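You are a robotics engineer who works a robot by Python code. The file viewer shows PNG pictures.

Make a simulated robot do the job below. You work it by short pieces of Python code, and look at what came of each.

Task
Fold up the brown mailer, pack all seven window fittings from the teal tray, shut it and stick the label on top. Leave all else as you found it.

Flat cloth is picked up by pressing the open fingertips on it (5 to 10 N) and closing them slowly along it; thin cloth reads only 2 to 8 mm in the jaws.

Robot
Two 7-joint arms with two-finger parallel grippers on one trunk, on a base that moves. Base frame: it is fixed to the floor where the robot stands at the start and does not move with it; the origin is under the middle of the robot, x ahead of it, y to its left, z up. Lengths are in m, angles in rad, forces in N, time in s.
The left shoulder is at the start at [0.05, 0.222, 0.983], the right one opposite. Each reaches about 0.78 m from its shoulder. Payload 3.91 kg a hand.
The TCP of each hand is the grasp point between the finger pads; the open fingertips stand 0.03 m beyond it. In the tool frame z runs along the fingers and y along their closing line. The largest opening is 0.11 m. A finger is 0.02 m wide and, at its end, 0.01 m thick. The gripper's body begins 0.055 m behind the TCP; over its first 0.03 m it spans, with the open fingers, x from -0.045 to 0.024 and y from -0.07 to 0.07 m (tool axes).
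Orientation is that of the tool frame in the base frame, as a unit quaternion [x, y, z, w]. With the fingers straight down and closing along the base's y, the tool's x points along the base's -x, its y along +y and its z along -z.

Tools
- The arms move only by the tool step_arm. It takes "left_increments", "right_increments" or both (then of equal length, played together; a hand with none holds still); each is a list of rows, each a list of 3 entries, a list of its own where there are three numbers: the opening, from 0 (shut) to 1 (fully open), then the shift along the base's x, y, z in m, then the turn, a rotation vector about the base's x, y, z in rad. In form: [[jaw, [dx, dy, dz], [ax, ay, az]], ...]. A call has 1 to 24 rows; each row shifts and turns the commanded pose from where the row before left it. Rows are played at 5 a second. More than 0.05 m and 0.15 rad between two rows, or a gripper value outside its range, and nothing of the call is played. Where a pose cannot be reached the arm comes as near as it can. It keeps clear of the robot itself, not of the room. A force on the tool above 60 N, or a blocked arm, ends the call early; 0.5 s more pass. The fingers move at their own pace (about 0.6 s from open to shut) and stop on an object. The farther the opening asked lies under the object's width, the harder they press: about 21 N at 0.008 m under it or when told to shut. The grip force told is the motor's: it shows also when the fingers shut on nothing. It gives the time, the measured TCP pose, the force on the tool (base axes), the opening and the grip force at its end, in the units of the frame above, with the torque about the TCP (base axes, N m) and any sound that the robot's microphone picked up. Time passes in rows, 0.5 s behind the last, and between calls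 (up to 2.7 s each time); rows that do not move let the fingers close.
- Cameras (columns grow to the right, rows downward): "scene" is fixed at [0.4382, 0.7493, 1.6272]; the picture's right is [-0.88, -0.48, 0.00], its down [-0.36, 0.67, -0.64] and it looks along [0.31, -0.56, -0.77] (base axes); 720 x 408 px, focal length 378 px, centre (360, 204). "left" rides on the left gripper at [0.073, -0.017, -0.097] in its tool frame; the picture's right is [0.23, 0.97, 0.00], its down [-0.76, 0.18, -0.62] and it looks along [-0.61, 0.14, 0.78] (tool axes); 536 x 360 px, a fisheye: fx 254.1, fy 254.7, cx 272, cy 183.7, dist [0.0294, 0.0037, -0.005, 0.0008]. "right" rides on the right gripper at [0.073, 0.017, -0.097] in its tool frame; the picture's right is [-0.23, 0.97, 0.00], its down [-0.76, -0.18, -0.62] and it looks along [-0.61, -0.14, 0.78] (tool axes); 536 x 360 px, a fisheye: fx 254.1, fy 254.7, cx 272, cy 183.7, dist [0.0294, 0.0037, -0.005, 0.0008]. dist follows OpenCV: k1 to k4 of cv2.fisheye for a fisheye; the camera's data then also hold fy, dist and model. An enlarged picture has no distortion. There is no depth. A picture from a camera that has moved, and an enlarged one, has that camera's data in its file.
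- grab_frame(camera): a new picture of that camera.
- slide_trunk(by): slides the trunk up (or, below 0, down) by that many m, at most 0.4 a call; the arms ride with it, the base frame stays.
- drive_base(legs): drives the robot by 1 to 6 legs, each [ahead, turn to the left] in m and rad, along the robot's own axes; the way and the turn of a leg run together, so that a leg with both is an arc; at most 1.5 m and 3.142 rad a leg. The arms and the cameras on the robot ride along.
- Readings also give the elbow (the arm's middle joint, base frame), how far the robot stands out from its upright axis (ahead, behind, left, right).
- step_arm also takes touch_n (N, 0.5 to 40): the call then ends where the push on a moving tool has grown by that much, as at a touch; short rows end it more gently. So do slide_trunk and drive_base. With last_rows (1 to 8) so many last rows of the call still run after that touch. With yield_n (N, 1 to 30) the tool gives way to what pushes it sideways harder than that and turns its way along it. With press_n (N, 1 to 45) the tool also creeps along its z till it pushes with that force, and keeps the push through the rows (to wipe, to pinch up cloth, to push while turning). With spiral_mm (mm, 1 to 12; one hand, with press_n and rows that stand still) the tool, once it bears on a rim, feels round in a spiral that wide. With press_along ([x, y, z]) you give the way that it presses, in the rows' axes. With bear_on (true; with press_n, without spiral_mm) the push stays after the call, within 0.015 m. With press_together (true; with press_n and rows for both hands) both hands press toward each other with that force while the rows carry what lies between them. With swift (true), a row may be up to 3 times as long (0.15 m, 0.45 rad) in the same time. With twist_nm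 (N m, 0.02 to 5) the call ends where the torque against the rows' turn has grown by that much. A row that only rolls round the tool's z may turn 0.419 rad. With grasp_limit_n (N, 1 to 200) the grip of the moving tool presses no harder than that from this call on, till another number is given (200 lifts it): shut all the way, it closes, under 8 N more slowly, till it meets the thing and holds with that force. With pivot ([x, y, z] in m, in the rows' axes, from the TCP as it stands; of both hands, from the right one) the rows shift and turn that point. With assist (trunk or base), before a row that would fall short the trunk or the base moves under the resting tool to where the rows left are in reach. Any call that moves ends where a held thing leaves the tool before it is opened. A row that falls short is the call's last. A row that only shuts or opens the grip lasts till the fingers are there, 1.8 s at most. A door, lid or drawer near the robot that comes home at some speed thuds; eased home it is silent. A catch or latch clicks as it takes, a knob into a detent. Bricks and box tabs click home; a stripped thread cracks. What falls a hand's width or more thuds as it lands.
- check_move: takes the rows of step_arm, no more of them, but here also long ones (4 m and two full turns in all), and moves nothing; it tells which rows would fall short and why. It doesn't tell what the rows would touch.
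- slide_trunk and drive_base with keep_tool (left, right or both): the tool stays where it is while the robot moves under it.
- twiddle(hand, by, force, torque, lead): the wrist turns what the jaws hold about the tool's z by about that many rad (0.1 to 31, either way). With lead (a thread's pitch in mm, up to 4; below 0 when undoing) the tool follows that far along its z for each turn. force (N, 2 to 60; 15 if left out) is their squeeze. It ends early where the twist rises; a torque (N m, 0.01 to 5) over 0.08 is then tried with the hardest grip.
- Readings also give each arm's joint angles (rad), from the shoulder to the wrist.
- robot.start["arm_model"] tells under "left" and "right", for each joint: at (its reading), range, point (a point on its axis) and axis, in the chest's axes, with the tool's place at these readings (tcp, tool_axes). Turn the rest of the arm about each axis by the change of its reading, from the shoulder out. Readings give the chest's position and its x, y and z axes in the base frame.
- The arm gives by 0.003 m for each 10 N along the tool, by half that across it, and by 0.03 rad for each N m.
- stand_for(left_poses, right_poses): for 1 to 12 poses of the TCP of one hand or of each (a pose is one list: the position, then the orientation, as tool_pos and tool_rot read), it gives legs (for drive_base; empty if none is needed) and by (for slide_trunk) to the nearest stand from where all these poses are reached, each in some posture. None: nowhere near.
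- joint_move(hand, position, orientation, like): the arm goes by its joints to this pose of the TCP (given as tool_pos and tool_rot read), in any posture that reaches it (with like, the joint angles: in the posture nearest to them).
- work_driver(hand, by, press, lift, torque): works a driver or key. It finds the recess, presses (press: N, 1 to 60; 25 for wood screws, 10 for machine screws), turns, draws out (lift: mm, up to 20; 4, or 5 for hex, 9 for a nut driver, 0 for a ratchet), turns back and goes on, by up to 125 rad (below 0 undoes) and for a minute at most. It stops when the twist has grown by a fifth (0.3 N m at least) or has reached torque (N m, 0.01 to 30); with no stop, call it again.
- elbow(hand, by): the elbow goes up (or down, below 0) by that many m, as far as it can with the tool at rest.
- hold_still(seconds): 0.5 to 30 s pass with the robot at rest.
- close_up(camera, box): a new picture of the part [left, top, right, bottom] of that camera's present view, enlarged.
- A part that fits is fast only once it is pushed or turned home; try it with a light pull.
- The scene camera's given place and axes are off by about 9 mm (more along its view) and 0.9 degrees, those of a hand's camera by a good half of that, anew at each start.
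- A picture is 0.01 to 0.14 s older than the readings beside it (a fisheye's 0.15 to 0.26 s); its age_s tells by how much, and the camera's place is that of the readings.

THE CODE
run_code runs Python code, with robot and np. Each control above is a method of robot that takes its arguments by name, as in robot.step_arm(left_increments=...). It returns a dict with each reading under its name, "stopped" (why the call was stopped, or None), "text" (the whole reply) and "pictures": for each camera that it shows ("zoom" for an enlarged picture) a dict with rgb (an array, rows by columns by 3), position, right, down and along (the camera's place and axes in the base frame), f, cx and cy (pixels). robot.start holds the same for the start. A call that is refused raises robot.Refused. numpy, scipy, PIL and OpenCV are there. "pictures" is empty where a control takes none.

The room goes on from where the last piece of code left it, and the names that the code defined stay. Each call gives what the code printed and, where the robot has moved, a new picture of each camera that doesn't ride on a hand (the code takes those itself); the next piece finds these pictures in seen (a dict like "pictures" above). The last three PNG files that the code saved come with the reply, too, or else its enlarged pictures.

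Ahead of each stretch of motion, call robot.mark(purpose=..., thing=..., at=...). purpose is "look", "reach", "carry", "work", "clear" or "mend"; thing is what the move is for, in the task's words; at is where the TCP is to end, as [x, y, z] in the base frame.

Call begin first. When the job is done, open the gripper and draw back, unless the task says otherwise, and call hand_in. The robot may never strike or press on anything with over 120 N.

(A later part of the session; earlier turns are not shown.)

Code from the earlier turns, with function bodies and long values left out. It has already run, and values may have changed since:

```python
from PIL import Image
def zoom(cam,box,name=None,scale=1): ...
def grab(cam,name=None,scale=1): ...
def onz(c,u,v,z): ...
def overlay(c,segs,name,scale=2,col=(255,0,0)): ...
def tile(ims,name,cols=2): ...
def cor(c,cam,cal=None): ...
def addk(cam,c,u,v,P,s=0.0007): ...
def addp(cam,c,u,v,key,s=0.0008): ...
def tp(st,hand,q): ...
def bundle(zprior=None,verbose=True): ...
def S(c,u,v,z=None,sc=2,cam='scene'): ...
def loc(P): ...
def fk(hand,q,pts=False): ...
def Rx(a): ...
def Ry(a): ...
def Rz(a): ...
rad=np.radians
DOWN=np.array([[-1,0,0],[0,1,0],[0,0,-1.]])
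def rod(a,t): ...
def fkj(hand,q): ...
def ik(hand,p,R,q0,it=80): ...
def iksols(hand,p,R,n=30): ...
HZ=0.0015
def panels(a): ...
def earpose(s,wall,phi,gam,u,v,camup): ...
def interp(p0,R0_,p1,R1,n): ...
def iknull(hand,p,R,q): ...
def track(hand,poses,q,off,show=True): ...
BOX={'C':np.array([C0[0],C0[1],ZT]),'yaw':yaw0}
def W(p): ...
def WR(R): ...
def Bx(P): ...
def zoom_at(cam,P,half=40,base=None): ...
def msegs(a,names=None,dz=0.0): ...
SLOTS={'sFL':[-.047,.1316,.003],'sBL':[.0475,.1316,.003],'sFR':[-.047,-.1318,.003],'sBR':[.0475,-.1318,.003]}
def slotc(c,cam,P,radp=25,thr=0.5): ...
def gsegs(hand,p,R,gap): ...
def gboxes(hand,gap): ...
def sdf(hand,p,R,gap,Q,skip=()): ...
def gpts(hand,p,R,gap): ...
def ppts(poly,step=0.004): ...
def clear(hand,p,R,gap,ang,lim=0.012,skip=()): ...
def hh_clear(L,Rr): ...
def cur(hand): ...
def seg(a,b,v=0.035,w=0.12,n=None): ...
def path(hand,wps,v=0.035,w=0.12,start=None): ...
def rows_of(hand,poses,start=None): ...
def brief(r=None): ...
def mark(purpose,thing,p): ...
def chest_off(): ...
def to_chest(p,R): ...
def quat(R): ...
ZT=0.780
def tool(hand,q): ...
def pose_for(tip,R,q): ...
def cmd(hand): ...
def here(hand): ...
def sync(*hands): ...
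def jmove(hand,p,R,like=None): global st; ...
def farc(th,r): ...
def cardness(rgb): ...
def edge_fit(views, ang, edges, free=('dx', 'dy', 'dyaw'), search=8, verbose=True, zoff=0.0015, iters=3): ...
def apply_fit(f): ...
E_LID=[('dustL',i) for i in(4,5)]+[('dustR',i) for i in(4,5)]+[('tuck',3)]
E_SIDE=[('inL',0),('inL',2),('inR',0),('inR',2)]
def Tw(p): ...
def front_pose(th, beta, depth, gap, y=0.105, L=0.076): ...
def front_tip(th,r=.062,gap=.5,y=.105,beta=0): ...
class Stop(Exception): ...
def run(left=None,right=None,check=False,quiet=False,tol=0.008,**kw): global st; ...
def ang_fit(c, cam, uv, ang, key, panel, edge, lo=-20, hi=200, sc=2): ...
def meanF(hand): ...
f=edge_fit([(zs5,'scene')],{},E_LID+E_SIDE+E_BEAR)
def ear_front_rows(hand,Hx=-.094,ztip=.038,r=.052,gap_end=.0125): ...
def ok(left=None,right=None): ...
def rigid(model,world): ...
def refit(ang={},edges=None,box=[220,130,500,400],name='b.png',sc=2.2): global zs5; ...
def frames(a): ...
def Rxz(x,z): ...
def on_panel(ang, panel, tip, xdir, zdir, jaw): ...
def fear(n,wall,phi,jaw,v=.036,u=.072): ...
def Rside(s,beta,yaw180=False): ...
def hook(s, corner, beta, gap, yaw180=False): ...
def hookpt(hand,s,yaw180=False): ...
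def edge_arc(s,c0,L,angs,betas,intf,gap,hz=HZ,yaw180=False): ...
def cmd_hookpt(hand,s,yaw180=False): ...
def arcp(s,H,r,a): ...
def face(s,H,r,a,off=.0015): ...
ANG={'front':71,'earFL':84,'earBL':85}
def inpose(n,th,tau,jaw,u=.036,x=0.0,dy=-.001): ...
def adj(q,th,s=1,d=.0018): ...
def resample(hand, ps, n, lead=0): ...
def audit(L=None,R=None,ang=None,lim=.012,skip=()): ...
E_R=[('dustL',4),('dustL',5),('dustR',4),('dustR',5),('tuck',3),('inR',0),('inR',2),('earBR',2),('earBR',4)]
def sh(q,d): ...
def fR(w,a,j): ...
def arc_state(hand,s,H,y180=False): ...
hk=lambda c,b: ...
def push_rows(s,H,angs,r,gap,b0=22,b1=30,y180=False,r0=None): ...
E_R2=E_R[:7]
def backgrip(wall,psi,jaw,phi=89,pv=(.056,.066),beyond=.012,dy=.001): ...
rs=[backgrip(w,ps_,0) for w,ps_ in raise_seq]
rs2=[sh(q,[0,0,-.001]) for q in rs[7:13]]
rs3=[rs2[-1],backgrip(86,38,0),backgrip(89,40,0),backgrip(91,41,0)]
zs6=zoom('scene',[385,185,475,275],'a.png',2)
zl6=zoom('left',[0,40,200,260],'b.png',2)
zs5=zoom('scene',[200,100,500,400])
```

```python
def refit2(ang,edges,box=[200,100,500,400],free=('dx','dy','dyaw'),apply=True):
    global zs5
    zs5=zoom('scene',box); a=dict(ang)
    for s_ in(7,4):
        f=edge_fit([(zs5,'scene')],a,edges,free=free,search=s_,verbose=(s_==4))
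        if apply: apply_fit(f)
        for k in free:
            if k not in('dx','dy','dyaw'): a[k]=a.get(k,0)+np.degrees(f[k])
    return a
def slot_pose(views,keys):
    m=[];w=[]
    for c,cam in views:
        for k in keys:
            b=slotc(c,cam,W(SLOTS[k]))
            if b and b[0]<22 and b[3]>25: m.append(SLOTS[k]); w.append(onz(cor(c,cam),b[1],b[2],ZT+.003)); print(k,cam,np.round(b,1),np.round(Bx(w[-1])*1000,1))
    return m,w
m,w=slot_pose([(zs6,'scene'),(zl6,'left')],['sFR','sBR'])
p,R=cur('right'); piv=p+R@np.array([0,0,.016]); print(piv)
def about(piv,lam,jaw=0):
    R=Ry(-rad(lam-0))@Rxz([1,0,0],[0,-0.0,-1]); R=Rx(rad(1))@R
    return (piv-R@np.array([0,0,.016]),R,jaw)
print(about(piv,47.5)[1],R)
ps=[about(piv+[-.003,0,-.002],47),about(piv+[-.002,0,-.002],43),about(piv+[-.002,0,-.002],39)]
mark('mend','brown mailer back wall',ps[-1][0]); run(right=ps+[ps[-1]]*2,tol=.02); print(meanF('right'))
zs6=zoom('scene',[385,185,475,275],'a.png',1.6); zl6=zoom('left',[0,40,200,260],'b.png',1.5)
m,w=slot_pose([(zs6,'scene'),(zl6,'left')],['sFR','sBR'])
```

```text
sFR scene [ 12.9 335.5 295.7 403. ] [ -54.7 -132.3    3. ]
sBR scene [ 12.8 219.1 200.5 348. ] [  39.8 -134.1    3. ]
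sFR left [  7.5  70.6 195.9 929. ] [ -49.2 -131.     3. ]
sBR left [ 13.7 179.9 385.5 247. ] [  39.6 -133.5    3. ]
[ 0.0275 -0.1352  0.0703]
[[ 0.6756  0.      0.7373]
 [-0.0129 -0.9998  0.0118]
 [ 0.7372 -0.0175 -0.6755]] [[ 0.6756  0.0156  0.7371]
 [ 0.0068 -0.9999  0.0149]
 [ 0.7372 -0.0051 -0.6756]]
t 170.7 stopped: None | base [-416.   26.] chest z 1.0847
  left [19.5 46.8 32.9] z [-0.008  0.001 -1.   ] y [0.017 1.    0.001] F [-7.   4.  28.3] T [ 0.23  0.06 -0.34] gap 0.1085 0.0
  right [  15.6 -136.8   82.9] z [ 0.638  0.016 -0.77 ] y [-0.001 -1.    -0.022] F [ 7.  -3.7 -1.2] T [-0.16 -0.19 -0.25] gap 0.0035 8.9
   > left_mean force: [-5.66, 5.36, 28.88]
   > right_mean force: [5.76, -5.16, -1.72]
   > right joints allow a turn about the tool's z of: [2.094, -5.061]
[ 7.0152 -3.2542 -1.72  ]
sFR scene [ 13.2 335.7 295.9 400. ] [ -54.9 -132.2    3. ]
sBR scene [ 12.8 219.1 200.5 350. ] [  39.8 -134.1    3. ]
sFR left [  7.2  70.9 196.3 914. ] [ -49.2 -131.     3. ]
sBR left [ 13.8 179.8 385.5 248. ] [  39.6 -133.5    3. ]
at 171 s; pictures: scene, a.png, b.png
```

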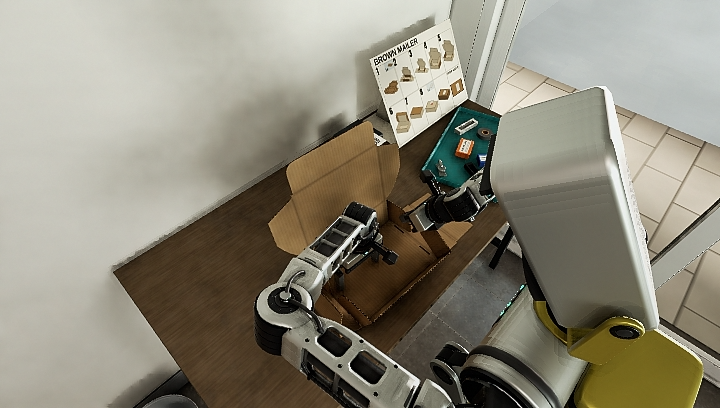

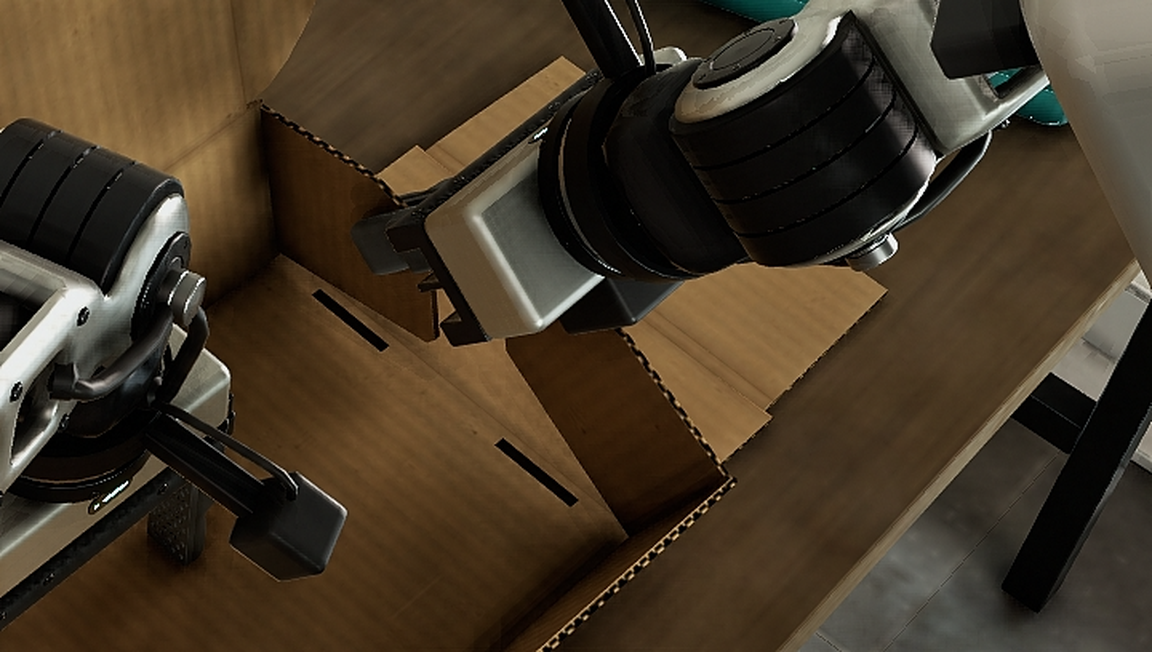

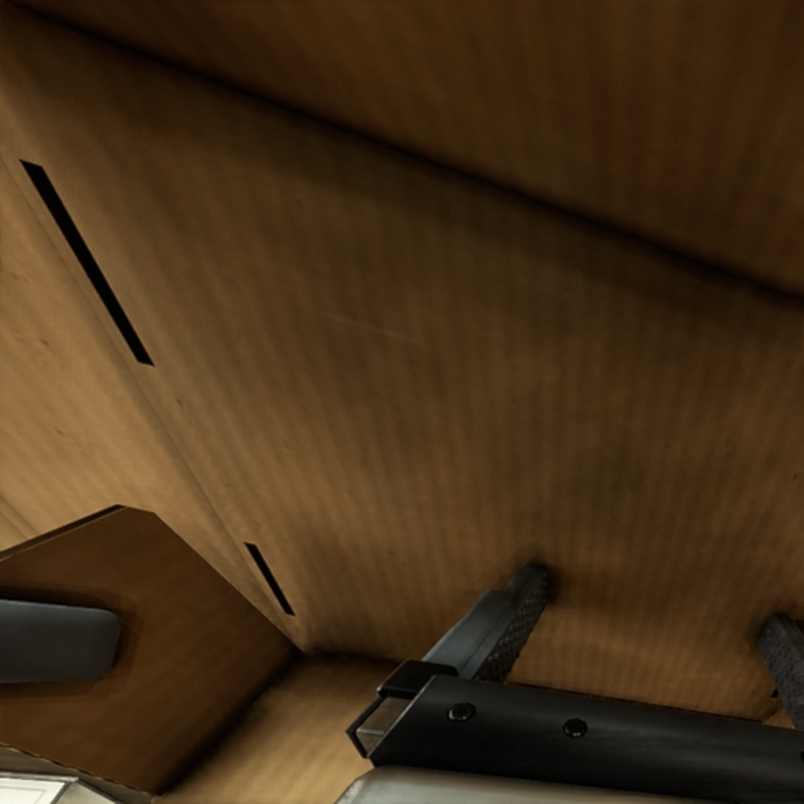

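```python
import inspect
print(BOX, ANG)
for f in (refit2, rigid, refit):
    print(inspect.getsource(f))
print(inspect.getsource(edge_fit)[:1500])
print(E_LID,E_SIDE,E_R,E_R2)
s=grab('scene','s.png',2); l=grab('left','l.png',2); r=grab('right','r.png',2)
```

```text
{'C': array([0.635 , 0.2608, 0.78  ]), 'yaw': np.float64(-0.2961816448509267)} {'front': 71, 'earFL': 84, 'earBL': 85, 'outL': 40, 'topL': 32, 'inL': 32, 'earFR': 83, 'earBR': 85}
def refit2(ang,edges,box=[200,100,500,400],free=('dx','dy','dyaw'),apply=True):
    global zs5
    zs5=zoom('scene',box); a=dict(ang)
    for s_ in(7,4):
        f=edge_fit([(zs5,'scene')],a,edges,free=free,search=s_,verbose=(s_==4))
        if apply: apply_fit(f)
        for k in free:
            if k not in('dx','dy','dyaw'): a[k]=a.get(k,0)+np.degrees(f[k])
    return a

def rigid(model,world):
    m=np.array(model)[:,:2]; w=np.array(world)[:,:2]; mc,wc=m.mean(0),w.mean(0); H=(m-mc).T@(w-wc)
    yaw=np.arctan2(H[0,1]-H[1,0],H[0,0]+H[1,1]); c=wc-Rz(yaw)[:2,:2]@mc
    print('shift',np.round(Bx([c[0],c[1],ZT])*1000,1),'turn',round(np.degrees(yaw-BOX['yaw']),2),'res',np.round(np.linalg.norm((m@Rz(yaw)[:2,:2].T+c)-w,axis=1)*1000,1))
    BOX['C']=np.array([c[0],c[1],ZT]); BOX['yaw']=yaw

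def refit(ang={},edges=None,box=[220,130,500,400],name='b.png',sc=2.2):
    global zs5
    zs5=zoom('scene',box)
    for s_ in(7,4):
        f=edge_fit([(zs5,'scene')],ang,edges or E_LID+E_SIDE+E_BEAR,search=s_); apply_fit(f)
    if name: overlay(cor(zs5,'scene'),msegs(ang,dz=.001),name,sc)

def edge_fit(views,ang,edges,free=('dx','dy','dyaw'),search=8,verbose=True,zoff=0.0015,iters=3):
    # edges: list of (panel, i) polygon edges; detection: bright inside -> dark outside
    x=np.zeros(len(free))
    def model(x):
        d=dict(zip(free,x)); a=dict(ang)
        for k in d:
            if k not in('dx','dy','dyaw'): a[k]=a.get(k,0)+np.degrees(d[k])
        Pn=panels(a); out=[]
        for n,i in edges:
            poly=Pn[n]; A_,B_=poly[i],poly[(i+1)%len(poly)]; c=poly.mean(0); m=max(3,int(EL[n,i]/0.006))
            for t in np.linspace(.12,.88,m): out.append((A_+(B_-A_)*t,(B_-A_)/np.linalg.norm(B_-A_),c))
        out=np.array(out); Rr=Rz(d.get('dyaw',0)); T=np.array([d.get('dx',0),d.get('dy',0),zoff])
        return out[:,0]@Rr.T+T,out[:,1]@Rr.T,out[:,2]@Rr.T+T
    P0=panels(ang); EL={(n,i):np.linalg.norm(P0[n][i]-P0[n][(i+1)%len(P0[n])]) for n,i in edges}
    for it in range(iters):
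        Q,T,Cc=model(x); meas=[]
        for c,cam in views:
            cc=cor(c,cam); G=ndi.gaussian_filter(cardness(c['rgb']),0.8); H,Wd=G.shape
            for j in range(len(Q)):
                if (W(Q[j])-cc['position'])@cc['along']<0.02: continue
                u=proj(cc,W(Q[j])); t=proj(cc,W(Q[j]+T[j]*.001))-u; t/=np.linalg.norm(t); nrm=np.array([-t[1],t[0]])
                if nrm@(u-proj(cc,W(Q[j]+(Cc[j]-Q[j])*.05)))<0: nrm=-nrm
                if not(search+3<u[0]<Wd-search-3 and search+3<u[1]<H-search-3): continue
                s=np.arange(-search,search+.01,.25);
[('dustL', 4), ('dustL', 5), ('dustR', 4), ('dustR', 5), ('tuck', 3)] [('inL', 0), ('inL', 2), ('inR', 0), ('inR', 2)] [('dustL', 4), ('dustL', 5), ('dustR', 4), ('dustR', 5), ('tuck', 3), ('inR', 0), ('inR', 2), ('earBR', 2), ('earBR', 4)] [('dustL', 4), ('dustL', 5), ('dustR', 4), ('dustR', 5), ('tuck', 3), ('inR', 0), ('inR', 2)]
at 171 s; pictures: s.png, l.png, r.png
```

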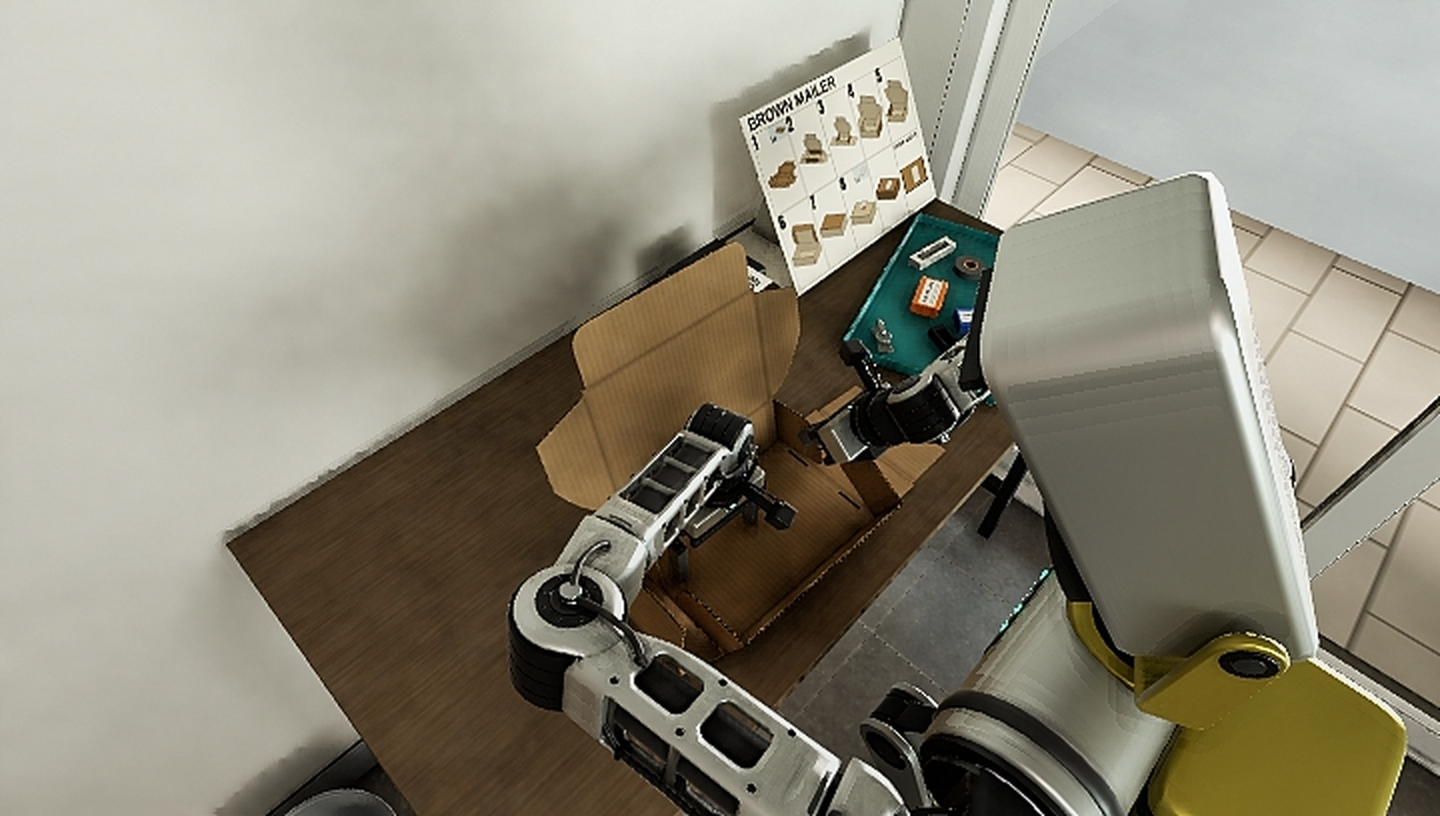

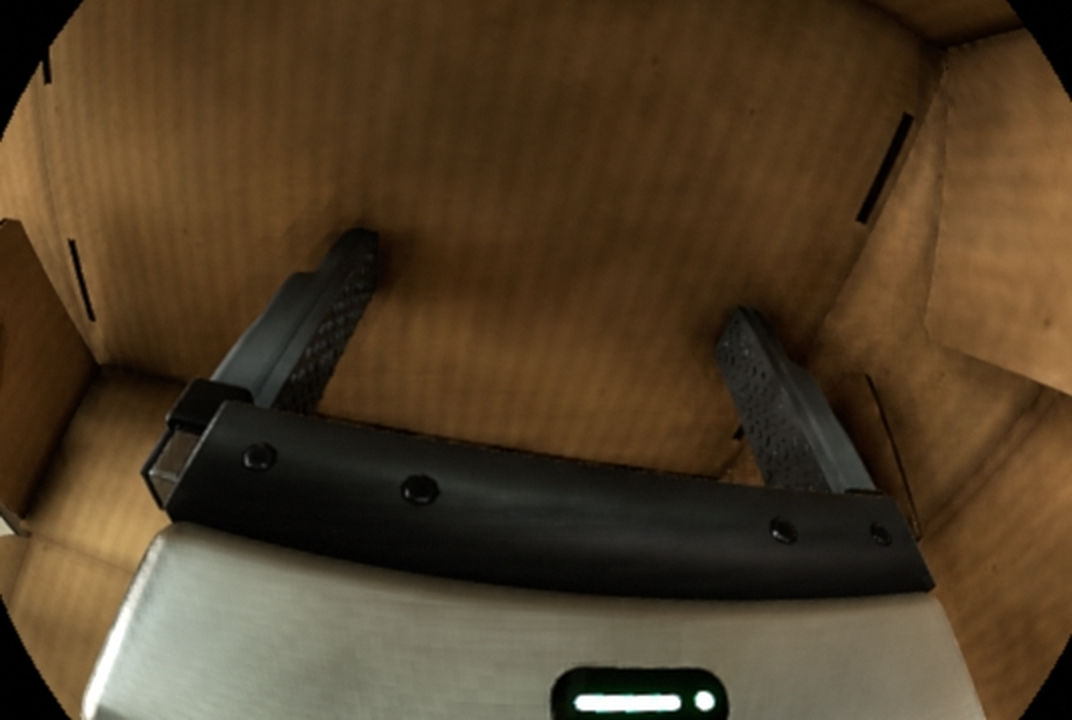

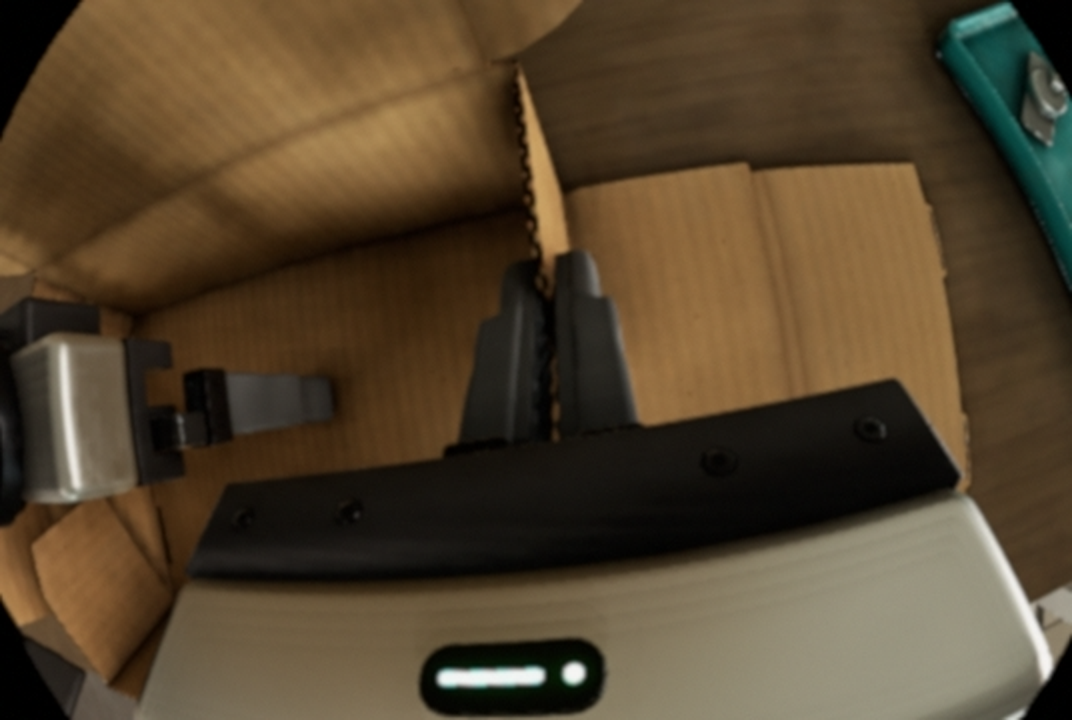

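```python
print(SLOTS)
a=dict(ANG,back=80)
zs5=zoom('scene',[230,100,500,350])
a2=dict(a)
f=edge_fit([(zs5,'scene'),(r,'right')],a,E_R2,free=('dx','dy','dyaw','back','lid'),search=9)
```

```text
{'sFL': [-0.047, 0.1316, 0.003], 'sBL': [0.0475, 0.1316, 0.003], 'sFR': [-0.047, -0.1318, 0.003], 'sBR': [0.0475, -0.1318, 0.003]}
{'dx': -2.39, 'dy': -1.69, 'dyaw': -1.75, 'back': 1.17, 'lid': -6.7} n 109 med|r| 0.33
at 171 s; pictures: 279_zoom.png
```

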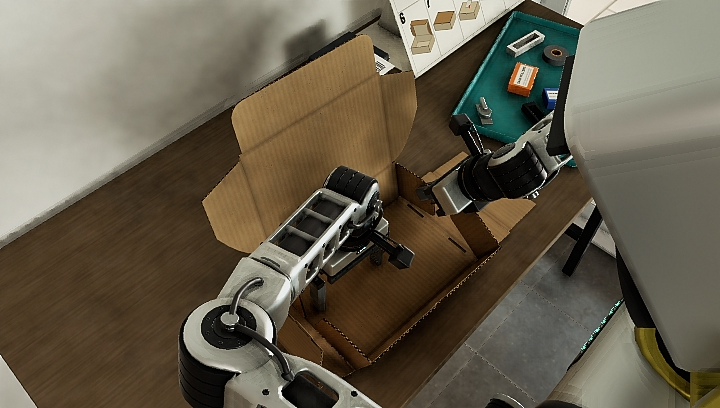

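```python
apply_fit(f); a=dict(ANG,back=81.2,lid=-6.7)
f2=edge_fit([(zs5,'scene'),(r,'right')],a,E_R2+[('front',1),('earFR',2),('earFR',4),('earFL',4)],free=('dx','dy','dyaw','back','lid','front'),search=4)
m,w=slot_pose([(l,'left'),(zs5,'scene')],['sFL','sBL','sFR','sBR'])
overlay(cor(zs5,'scene'),msegs(a,dz=.001),'a.png',2)
overlay(cor(r,'right'),msegs(a,dz=.001),'b.png',2)
overlay(cor(l,'left'),msegs(a,dz=.001),'c.png',2)
print(cur('right'),cmd('right'),cur('left'),cmd('left'))
```

```text
{'dx': -0.02, 'dy': -0.12, 'dyaw': 0.01, 'back': -0.17, 'lid': 0.2, 'front': -3.18} n 122 med|r| 0.34
sFL left [  3.8 443.   83.8 347. ] [-49.  130.2   3. ]
sFR left [  11.3   13.7   22.  1342. ] [ -42.1 -140.5    3. ]
sBR left [  1.4  40.8 140.5  89. ] [  47.4 -130.1    3. ]
sFR scene [  3.2 459.1 246.6  37. ] [ -52.3 -132.2    3. ]
sBR scene [  0.7 415.4 210.9  45. ] [  46.1 -131.1    3. ]
(array([ 0.0222, -0.1345,  0.0829]), array([[ 0.77  ,  0.0296,  0.6373],
       [ 0.0087, -0.9993,  0.0358],
       [ 0.6379, -0.022 , -0.7698]])) (array([ 0.0219, -0.1331,  0.0807]), array([[ 0.7771,  0.0306,  0.6286],
       [ 0.0128, -0.9994,  0.0328],
       [ 0.6292, -0.0175, -0.777 ]])) (array([0.0204, 0.0491, 0.0329]), array([[-0.9999, -0.0136, -0.0082],
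       [-0.0136,  0.9999,  0.0006],
       [ 0.0082,  0.0007, -1.    ]])) (array([0.0191, 0.0511, 0.0336]), array([[-0.9995, -0.0297, -0.0059],
       [-0.0297,  0.9996, -0.0011],
       [ 0.0059, -0.0009, -1.    ]]))
at 171 s; pictures: a.png, b.png, c.png
```

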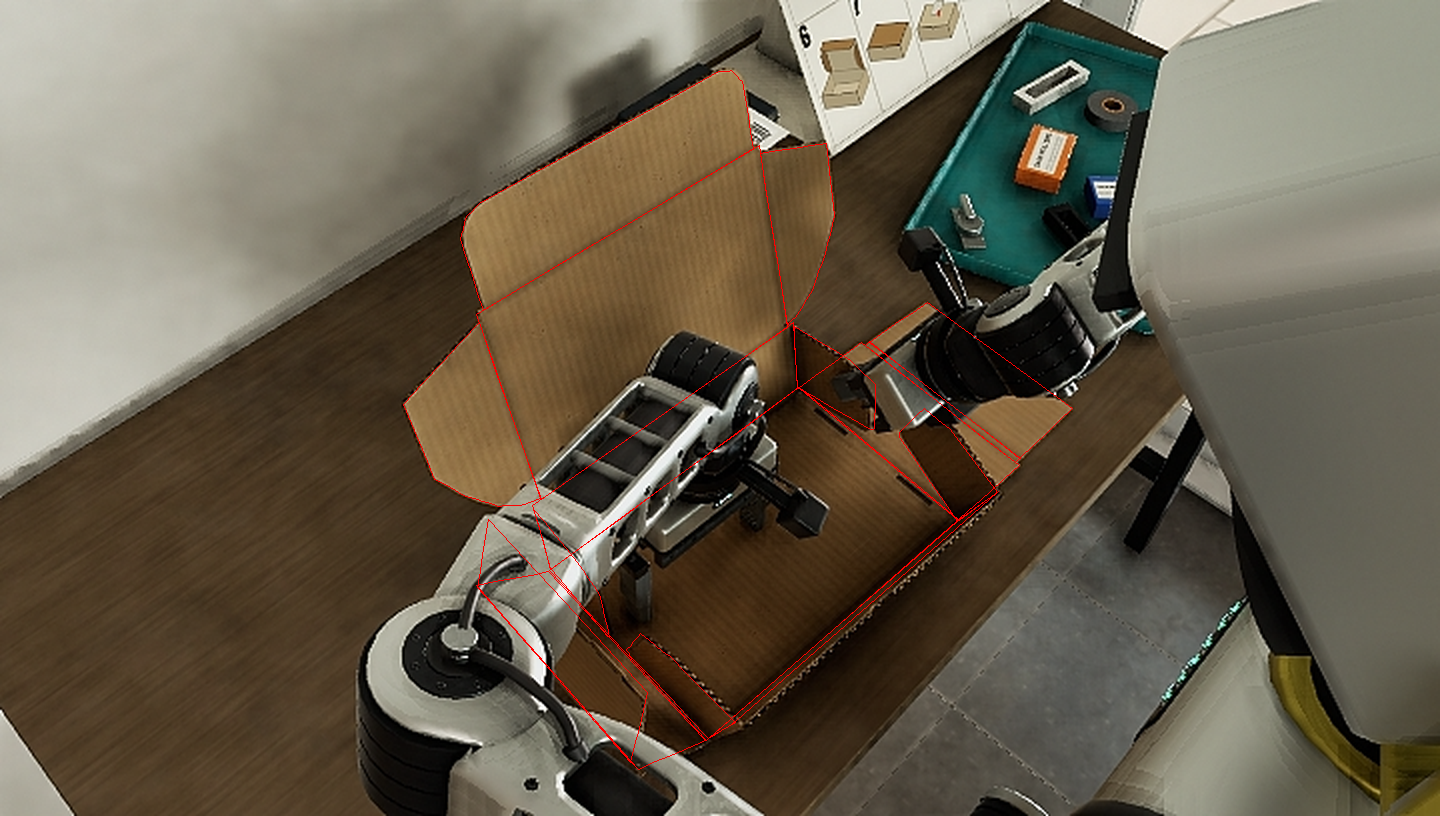

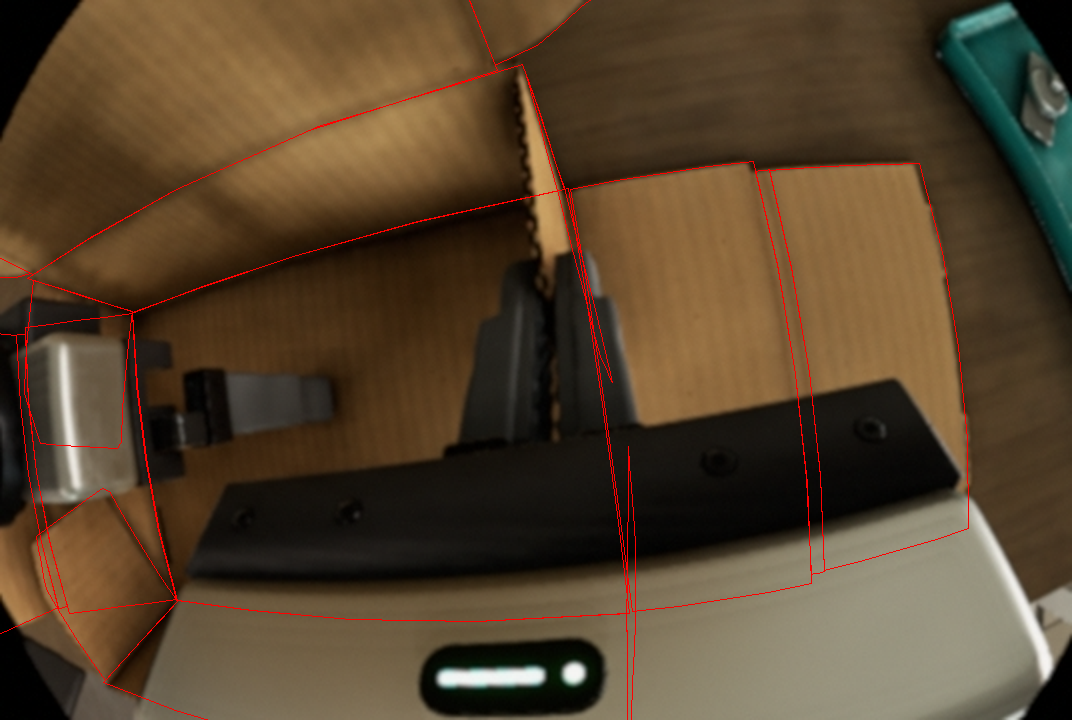

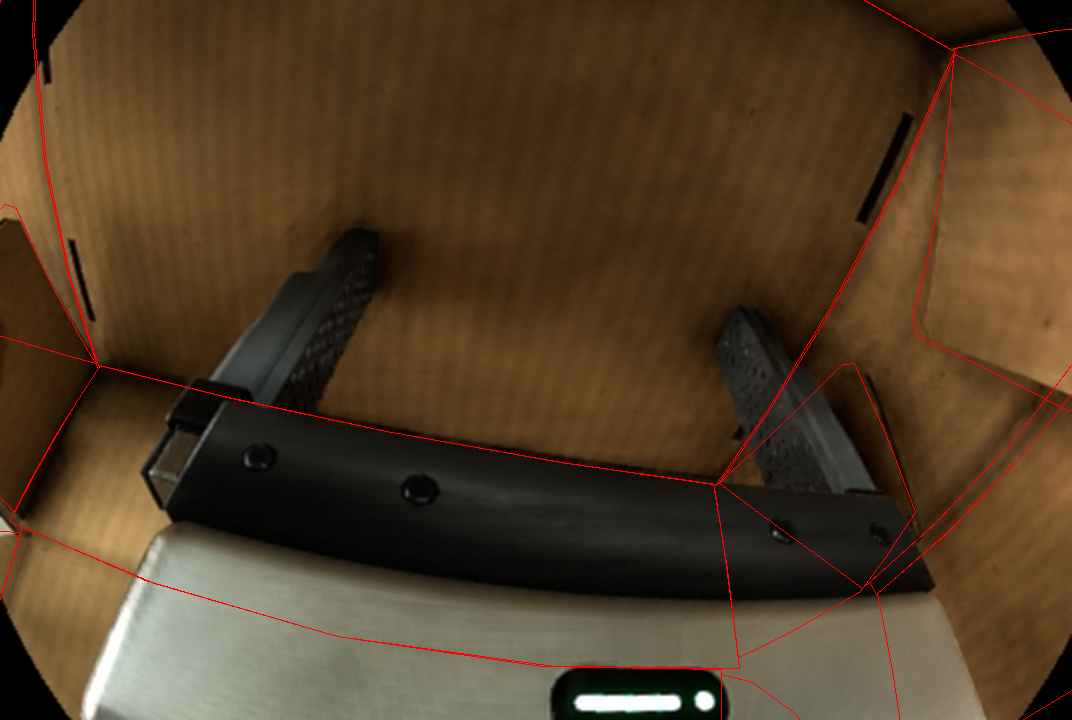

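```python
ANG.update(back=81,lid=-6.5,front=68,earBR=89)
p,R=cur('right'); piv=p+R@[0,0,.016]
d=Ry(rad(81))@(piv-[.091,0,HZ]); print('piv',piv*1000,'ear coords',d*1000, 'lam',np.degrees(np.arctan2(R[0,2],-R[2,2])))
def pv(th,dz=0): 
    q=Ry(-rad(th))@d+[.091,0,HZ]; q[1]=-.1350; q[2]+=dz; return q
print(pv(81),pv(90)); print(about(pv(81),39.6), cmd('right'))
Rr=[about(pv(t,dz),39,0) for t,dz in((83,-.002),(85,-.002),(87,-.002),(88.5,-.002),(90,-.002),(90,-.003))]
angs=[dict(ANG,back=t) for t in(83,85,87,88.5,90,90)]
audit(None,Rr,angs,lim=.012,skip=('earBR',))
print(ok(None,Rr))
```

```text
piv [  32.36   -133.9586   70.5835] ear coords [  59.0597 -133.9586   68.7251] lam 39.62148458882562
[ 0.0324 -0.135   0.0706] [ 0.0223 -0.135   0.0606]
(array([ 0.0222, -0.1352,  0.0829]), array([[ 0.7705,  0.    ,  0.6374],
       [-0.0111, -0.9998,  0.0134],
       [ 0.6373, -0.0175, -0.7704]]), 0) (array([ 0.0219, -0.1331,  0.0807]), array([[ 0.7771,  0.0306,  0.6286],
       [ 0.0128, -0.9994,  0.0328],
       [ 0.6292, -0.0175, -0.777 ]]))
 row 1 L [] R ['earFR:blk:10']
 row 2 L [] R ['earFR:blk:7']
 row 3 L [] R ['earFR:blk:6']
 row 4 L [] R ['earFR:blk:5']
 row 5 L [] R ['earFR:blk:4']
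 hands: 69mm Lcar-Rrail row 5
None
at 171 s; pictures: scene
```

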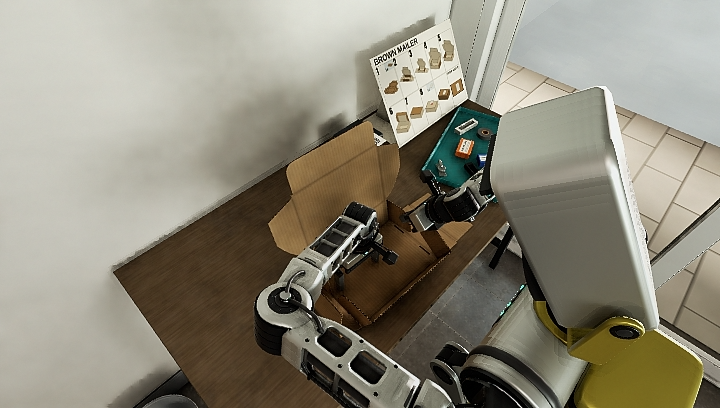

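```python
def pv(th,dz=0): 
    q=Ry(-rad(th))@d+[.091,0,HZ]; q[1]=-.1340; q[2]+=dz; return q
Rr=[about(pv(t,dz),lam,0) for t,dz,lam in((83,-.002,38.5),(85,-.002,38),(87,-.002,37.5),(88.5,-.002,37),(90,-.002,37),(90,-.003,37),(90,-.003,37),(90,-.003,37))]
mark('work','back wall of the mailer',Rr[-1][0])
run(right=Rr,grasp_limit_n=12)
zs5=zoom('scene',[230,100,500,350]); r=grab('right')
a=dict(ANG,back=89)
f=edge_fit([(zs5,'scene'),(r,'right')],a,E_R2+[('front',1)],free=('dx','dy','dyaw','back','lid','front'),search=7)
overlay(cor(zs5,'scene'),msegs(a,dz=.001),'a.png',2)
overlay(cor(r,'right'),msegs(a,dz=.001),'b.png',2)
```

```text
t 172.4 stopped: None | base [-414.   15.] chest z 1.0818
  left [20.4 49.1 32.9] z [-0.008  0.001 -1.   ] y [-0.014  1.     0.001] F [-5.8  3.1 28.5] T [ 0.22  0.1  -0.36] gap 0.1085 0.1
  right [  12.7 -133.4   72.3] z [ 0.611  0.017 -0.792] y [-0.001 -1.    -0.023] F [ 5.4 -2.8  3.3] T [-0.28 -0.29 -0.15] gap 0.003 11.5
   > left_mean force: [-4.65, 5.08, 28.7]
   > right_mean force: [2.64, -3.21, 3.73]
   > right joints allow a turn about the tool's z of: [2.094, -5.061]
{'dx': -0.12, 'dy': -0.91, 'dyaw': -0.06, 'back': -1.44, 'lid': 1.69, 'front': -2.95} n 108 med|r| 0.48
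at 172 s; pictures: scene, a.png, b.png
```

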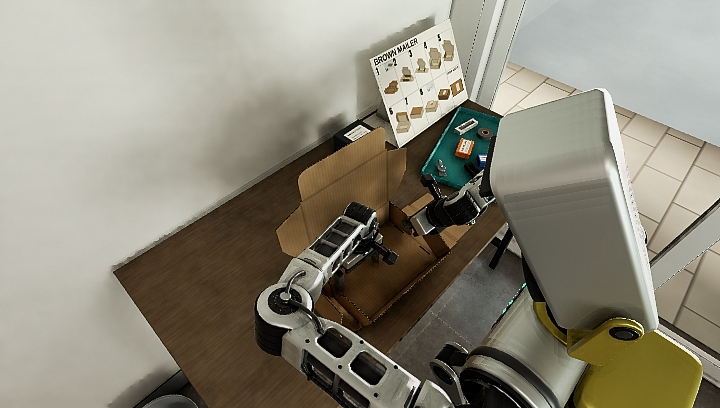

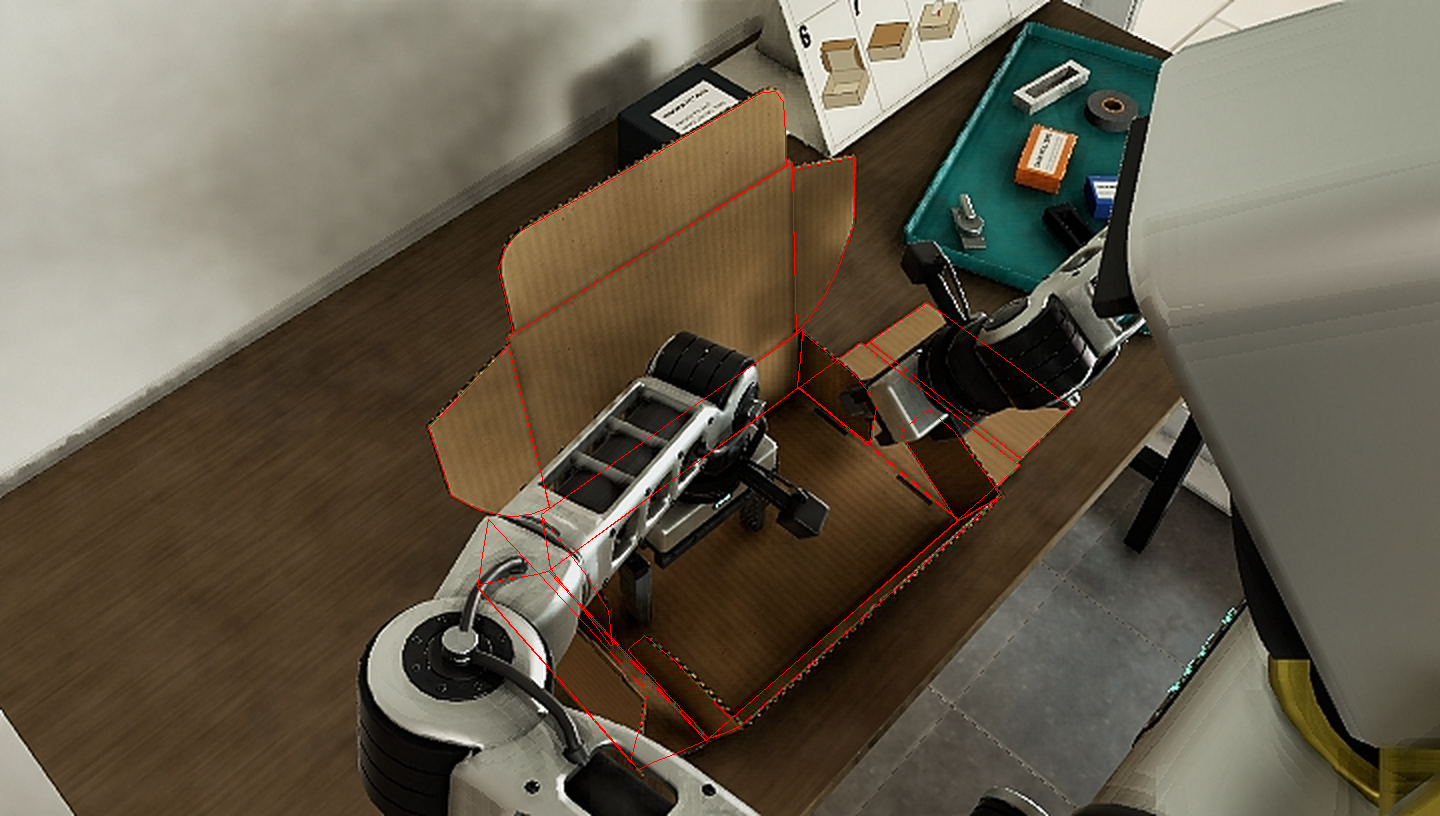

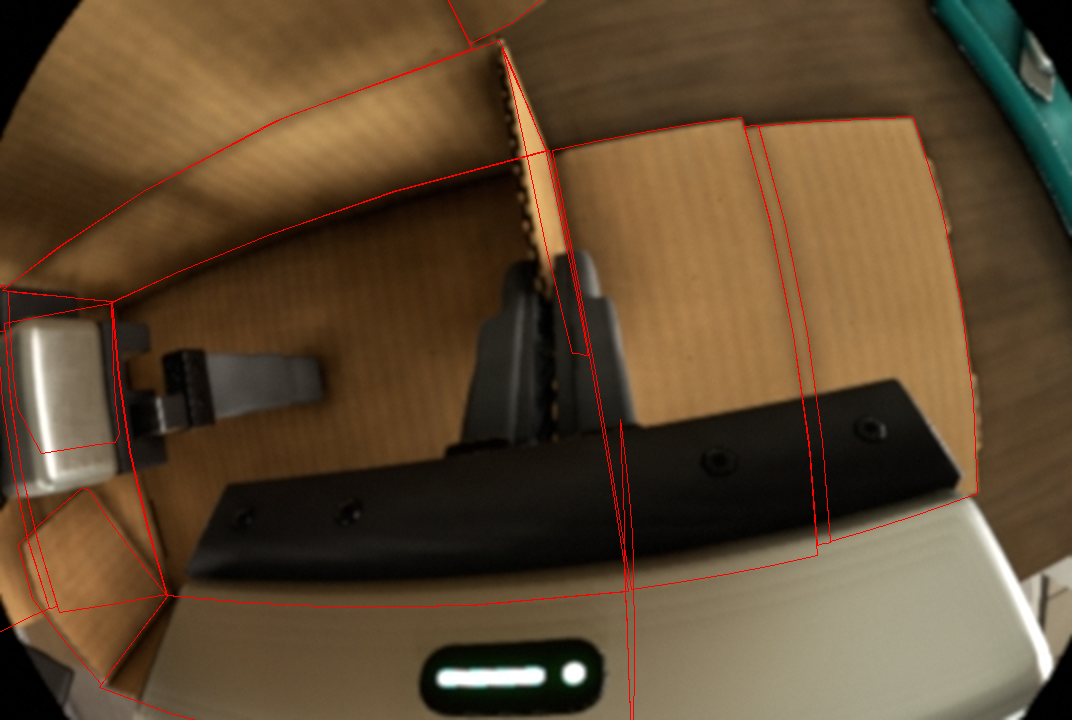

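```python
piv=pv(90,-.003)+[-.002,0,-.005]
Rr=[about(piv+[.001,0,.003],36.5,0),about(piv,36,0),about(piv,36,0),about(piv,36,0)]
audit(None,Rr,dict(ANG,back=90),lim=.008,skip=('earBR',))
mark('work','back wall of the mailer',Rr[-1][0])
run(right=Rr,grasp_limit_n=200)
print(cur('right')[0]*1000,cmd('right')[0]*1000)
```

```text
row 0 L [] R ['earFR:blk:5']
 row 1 L [] R ['earFR:blk:4']
 row 2 L [] R ['earFR:blk:4']
 row 3 L [] R ['earFR:blk:4']
 hands: 67mm Lcar-Rrail row 1
t 173.4 stopped: None | base [-414.   15.] chest z 1.0818
  left [20.4 49.1 32.9] z [-0.004 -0.001 -1.   ] y [-0.012  1.    -0.001] F [-4.7  2.4 27.3] T [ 0.27  0.1  -0.38] gap 0.1085 0.1
  right [  10.1 -132.8   70.1] z [ 0.605  0.009 -0.796] y [-0.003 -1.    -0.014] F [ 2.2 -3.   6.6] T [-0.39 -0.45 -0.21] gap 0.0028 20.9
   > left_mean force: [-4.33, 4.69, 28.25]
   > right_mean force: [2.08, -3.7, 6.11]
   > right joints allow a turn about the tool's z of: [2.094, -5.061]
[  10.0745 -132.8208   70.1   ] [  10.8704 -134.2259   65.502 ]
at 173 s; pictures: scene
```

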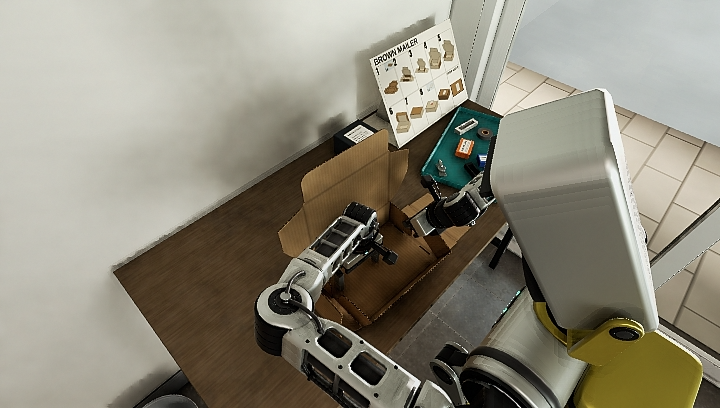

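```python
zs5=zoom('scene',[230,100,500,350]); r=grab('right'); l=grab('left')
a=dict(ANG,back=90,lid=-4.5)
f=edge_fit([(zs5,'scene'),(r,'right')],a,E_R2+[('front',1),('earBR',4)],free=('dx','dy','dyaw','back','lid','front'),search=7)
z2=zoom('scene',[360,190,460,270]); overlay(cor(z2,'scene'),msegs(a,dz=.001),'a.png',1.6)
z3=zoom('left',[0,0,200,300],'c.png',1.5)
Image.fromarray(z2['rgb']).resize((z2['rgb'].shape[1]*8//5,z2['rgb'].shape[0]*8//5)).save('b.png')
```

```text
{'dx': 1.02, 'dy': -0.68, 'dyaw': -0.1, 'back': 0.92, 'lid': -1.93, 'front': 0.0} n 111 med|r| 0.64
at 173 s; pictures: a.png, c.png, b.png
```

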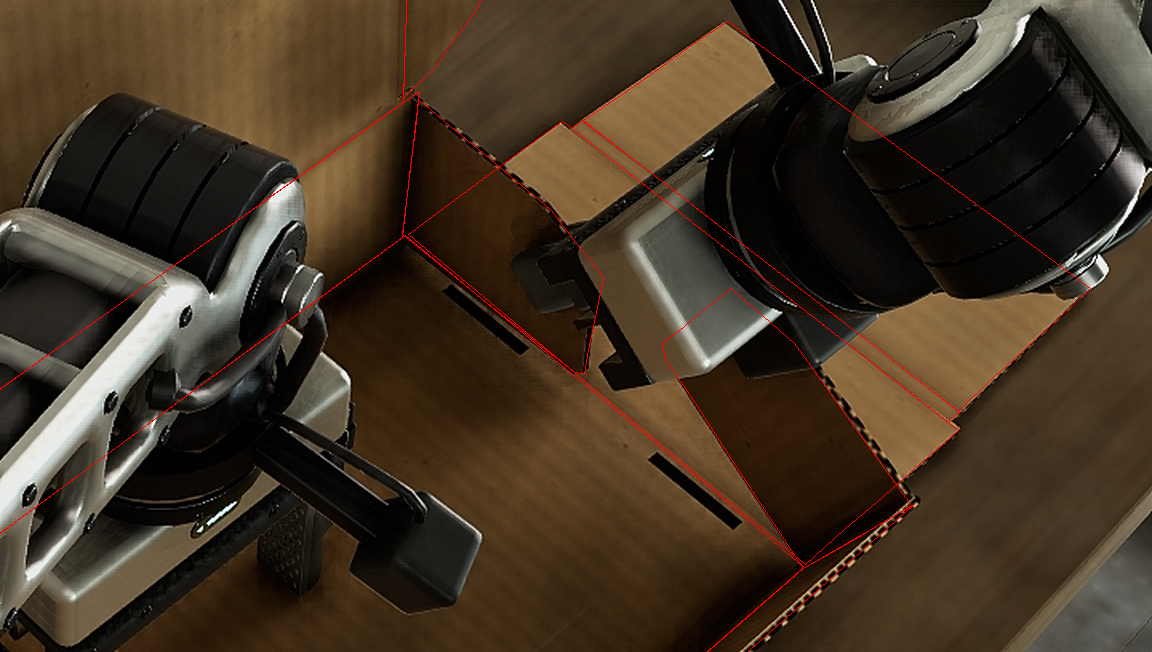

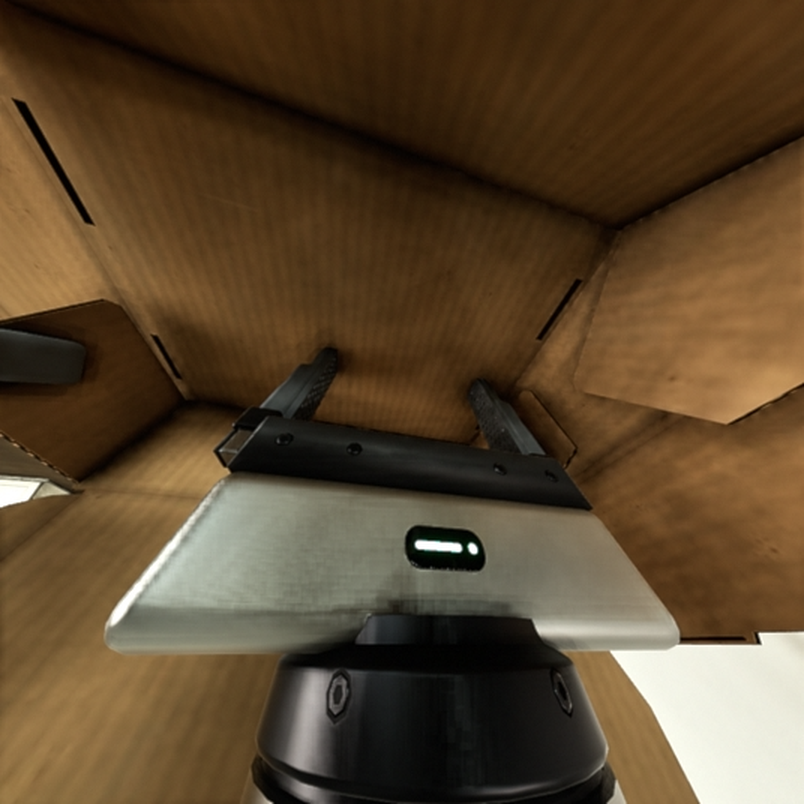

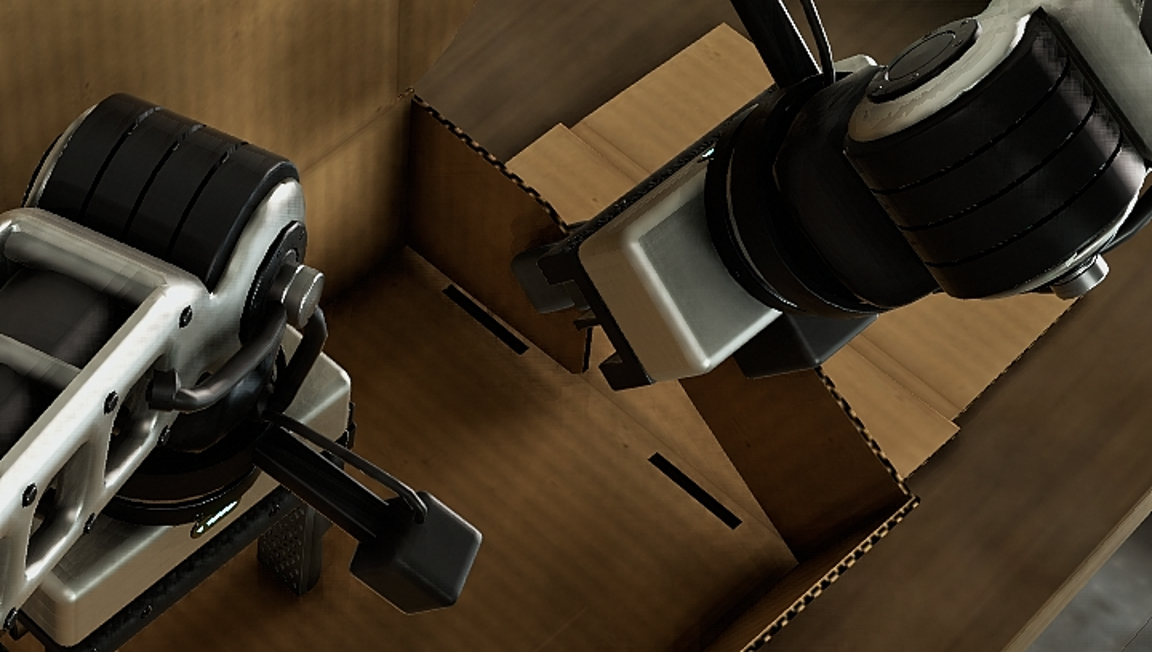

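```python
ANG.update(back=90,lid=-5,earBR=90)
piv=piv+[0,0,-.006]
Rr=[about(piv+[0,0,.003],36.5,0)]+[about(piv,37,0)]*3
mark('work','back wall of the mailer',Rr[-1][0])
run(right=Rr,tol=.015)
p,R=cur('right'); print(p*1000,np.degrees(np.arctan2(R[0,2],-R[2,2])))
for fa in(66,72,78,84,90): print(fa,clear('right',p,R,.003,dict(ANG,front=fa),.015,('earBR',)))
print(DOWN, cur('left')[1])
```

```text
t 174.3 stopped: None | base [-414.   15.] chest z 1.0813
  left [20.4 49.1 32.9] z [-0.002 -0.    -1.   ] y [-0.012  1.    -0.   ] F [-4.9  2.1 30.2] T [ 0.24  0.08 -0.41] gap 0.1085 0.2
  right [   9.5 -133.2   68. ] z [ 0.608  0.016 -0.794] y [ 0.002 -1.    -0.019] F [-0.8 -4.9 17.7] T [-0.45  0.05 -0.21] gap 0.0025 20.6
   > left_mean force: [-3.37, 3.1, 29.47]
   > right_mean force: [-3.22, -3.44, 17.06]
   > right joints allow a turn about the tool's z of: [2.094, -5.061]
[   9.4757 -133.2349   68.    ] 37.43052095443189
66 ['earFR:blk:3']
72 ['earFR:car:8']
78 ['earFR:fing:7']
84 ['earFR:fing:6']
90 ['earFR:fing:6']
[[-1.  0.  0.]
 [ 0.  1.  0.]
 [ 0.  0. -1.]] [[-0.9999 -0.0116 -0.002 ]
 [-0.0116  0.9999 -0.0003]
 [ 0.002  -0.0003 -1.    ]]
at 174 s; pictures: scene
```

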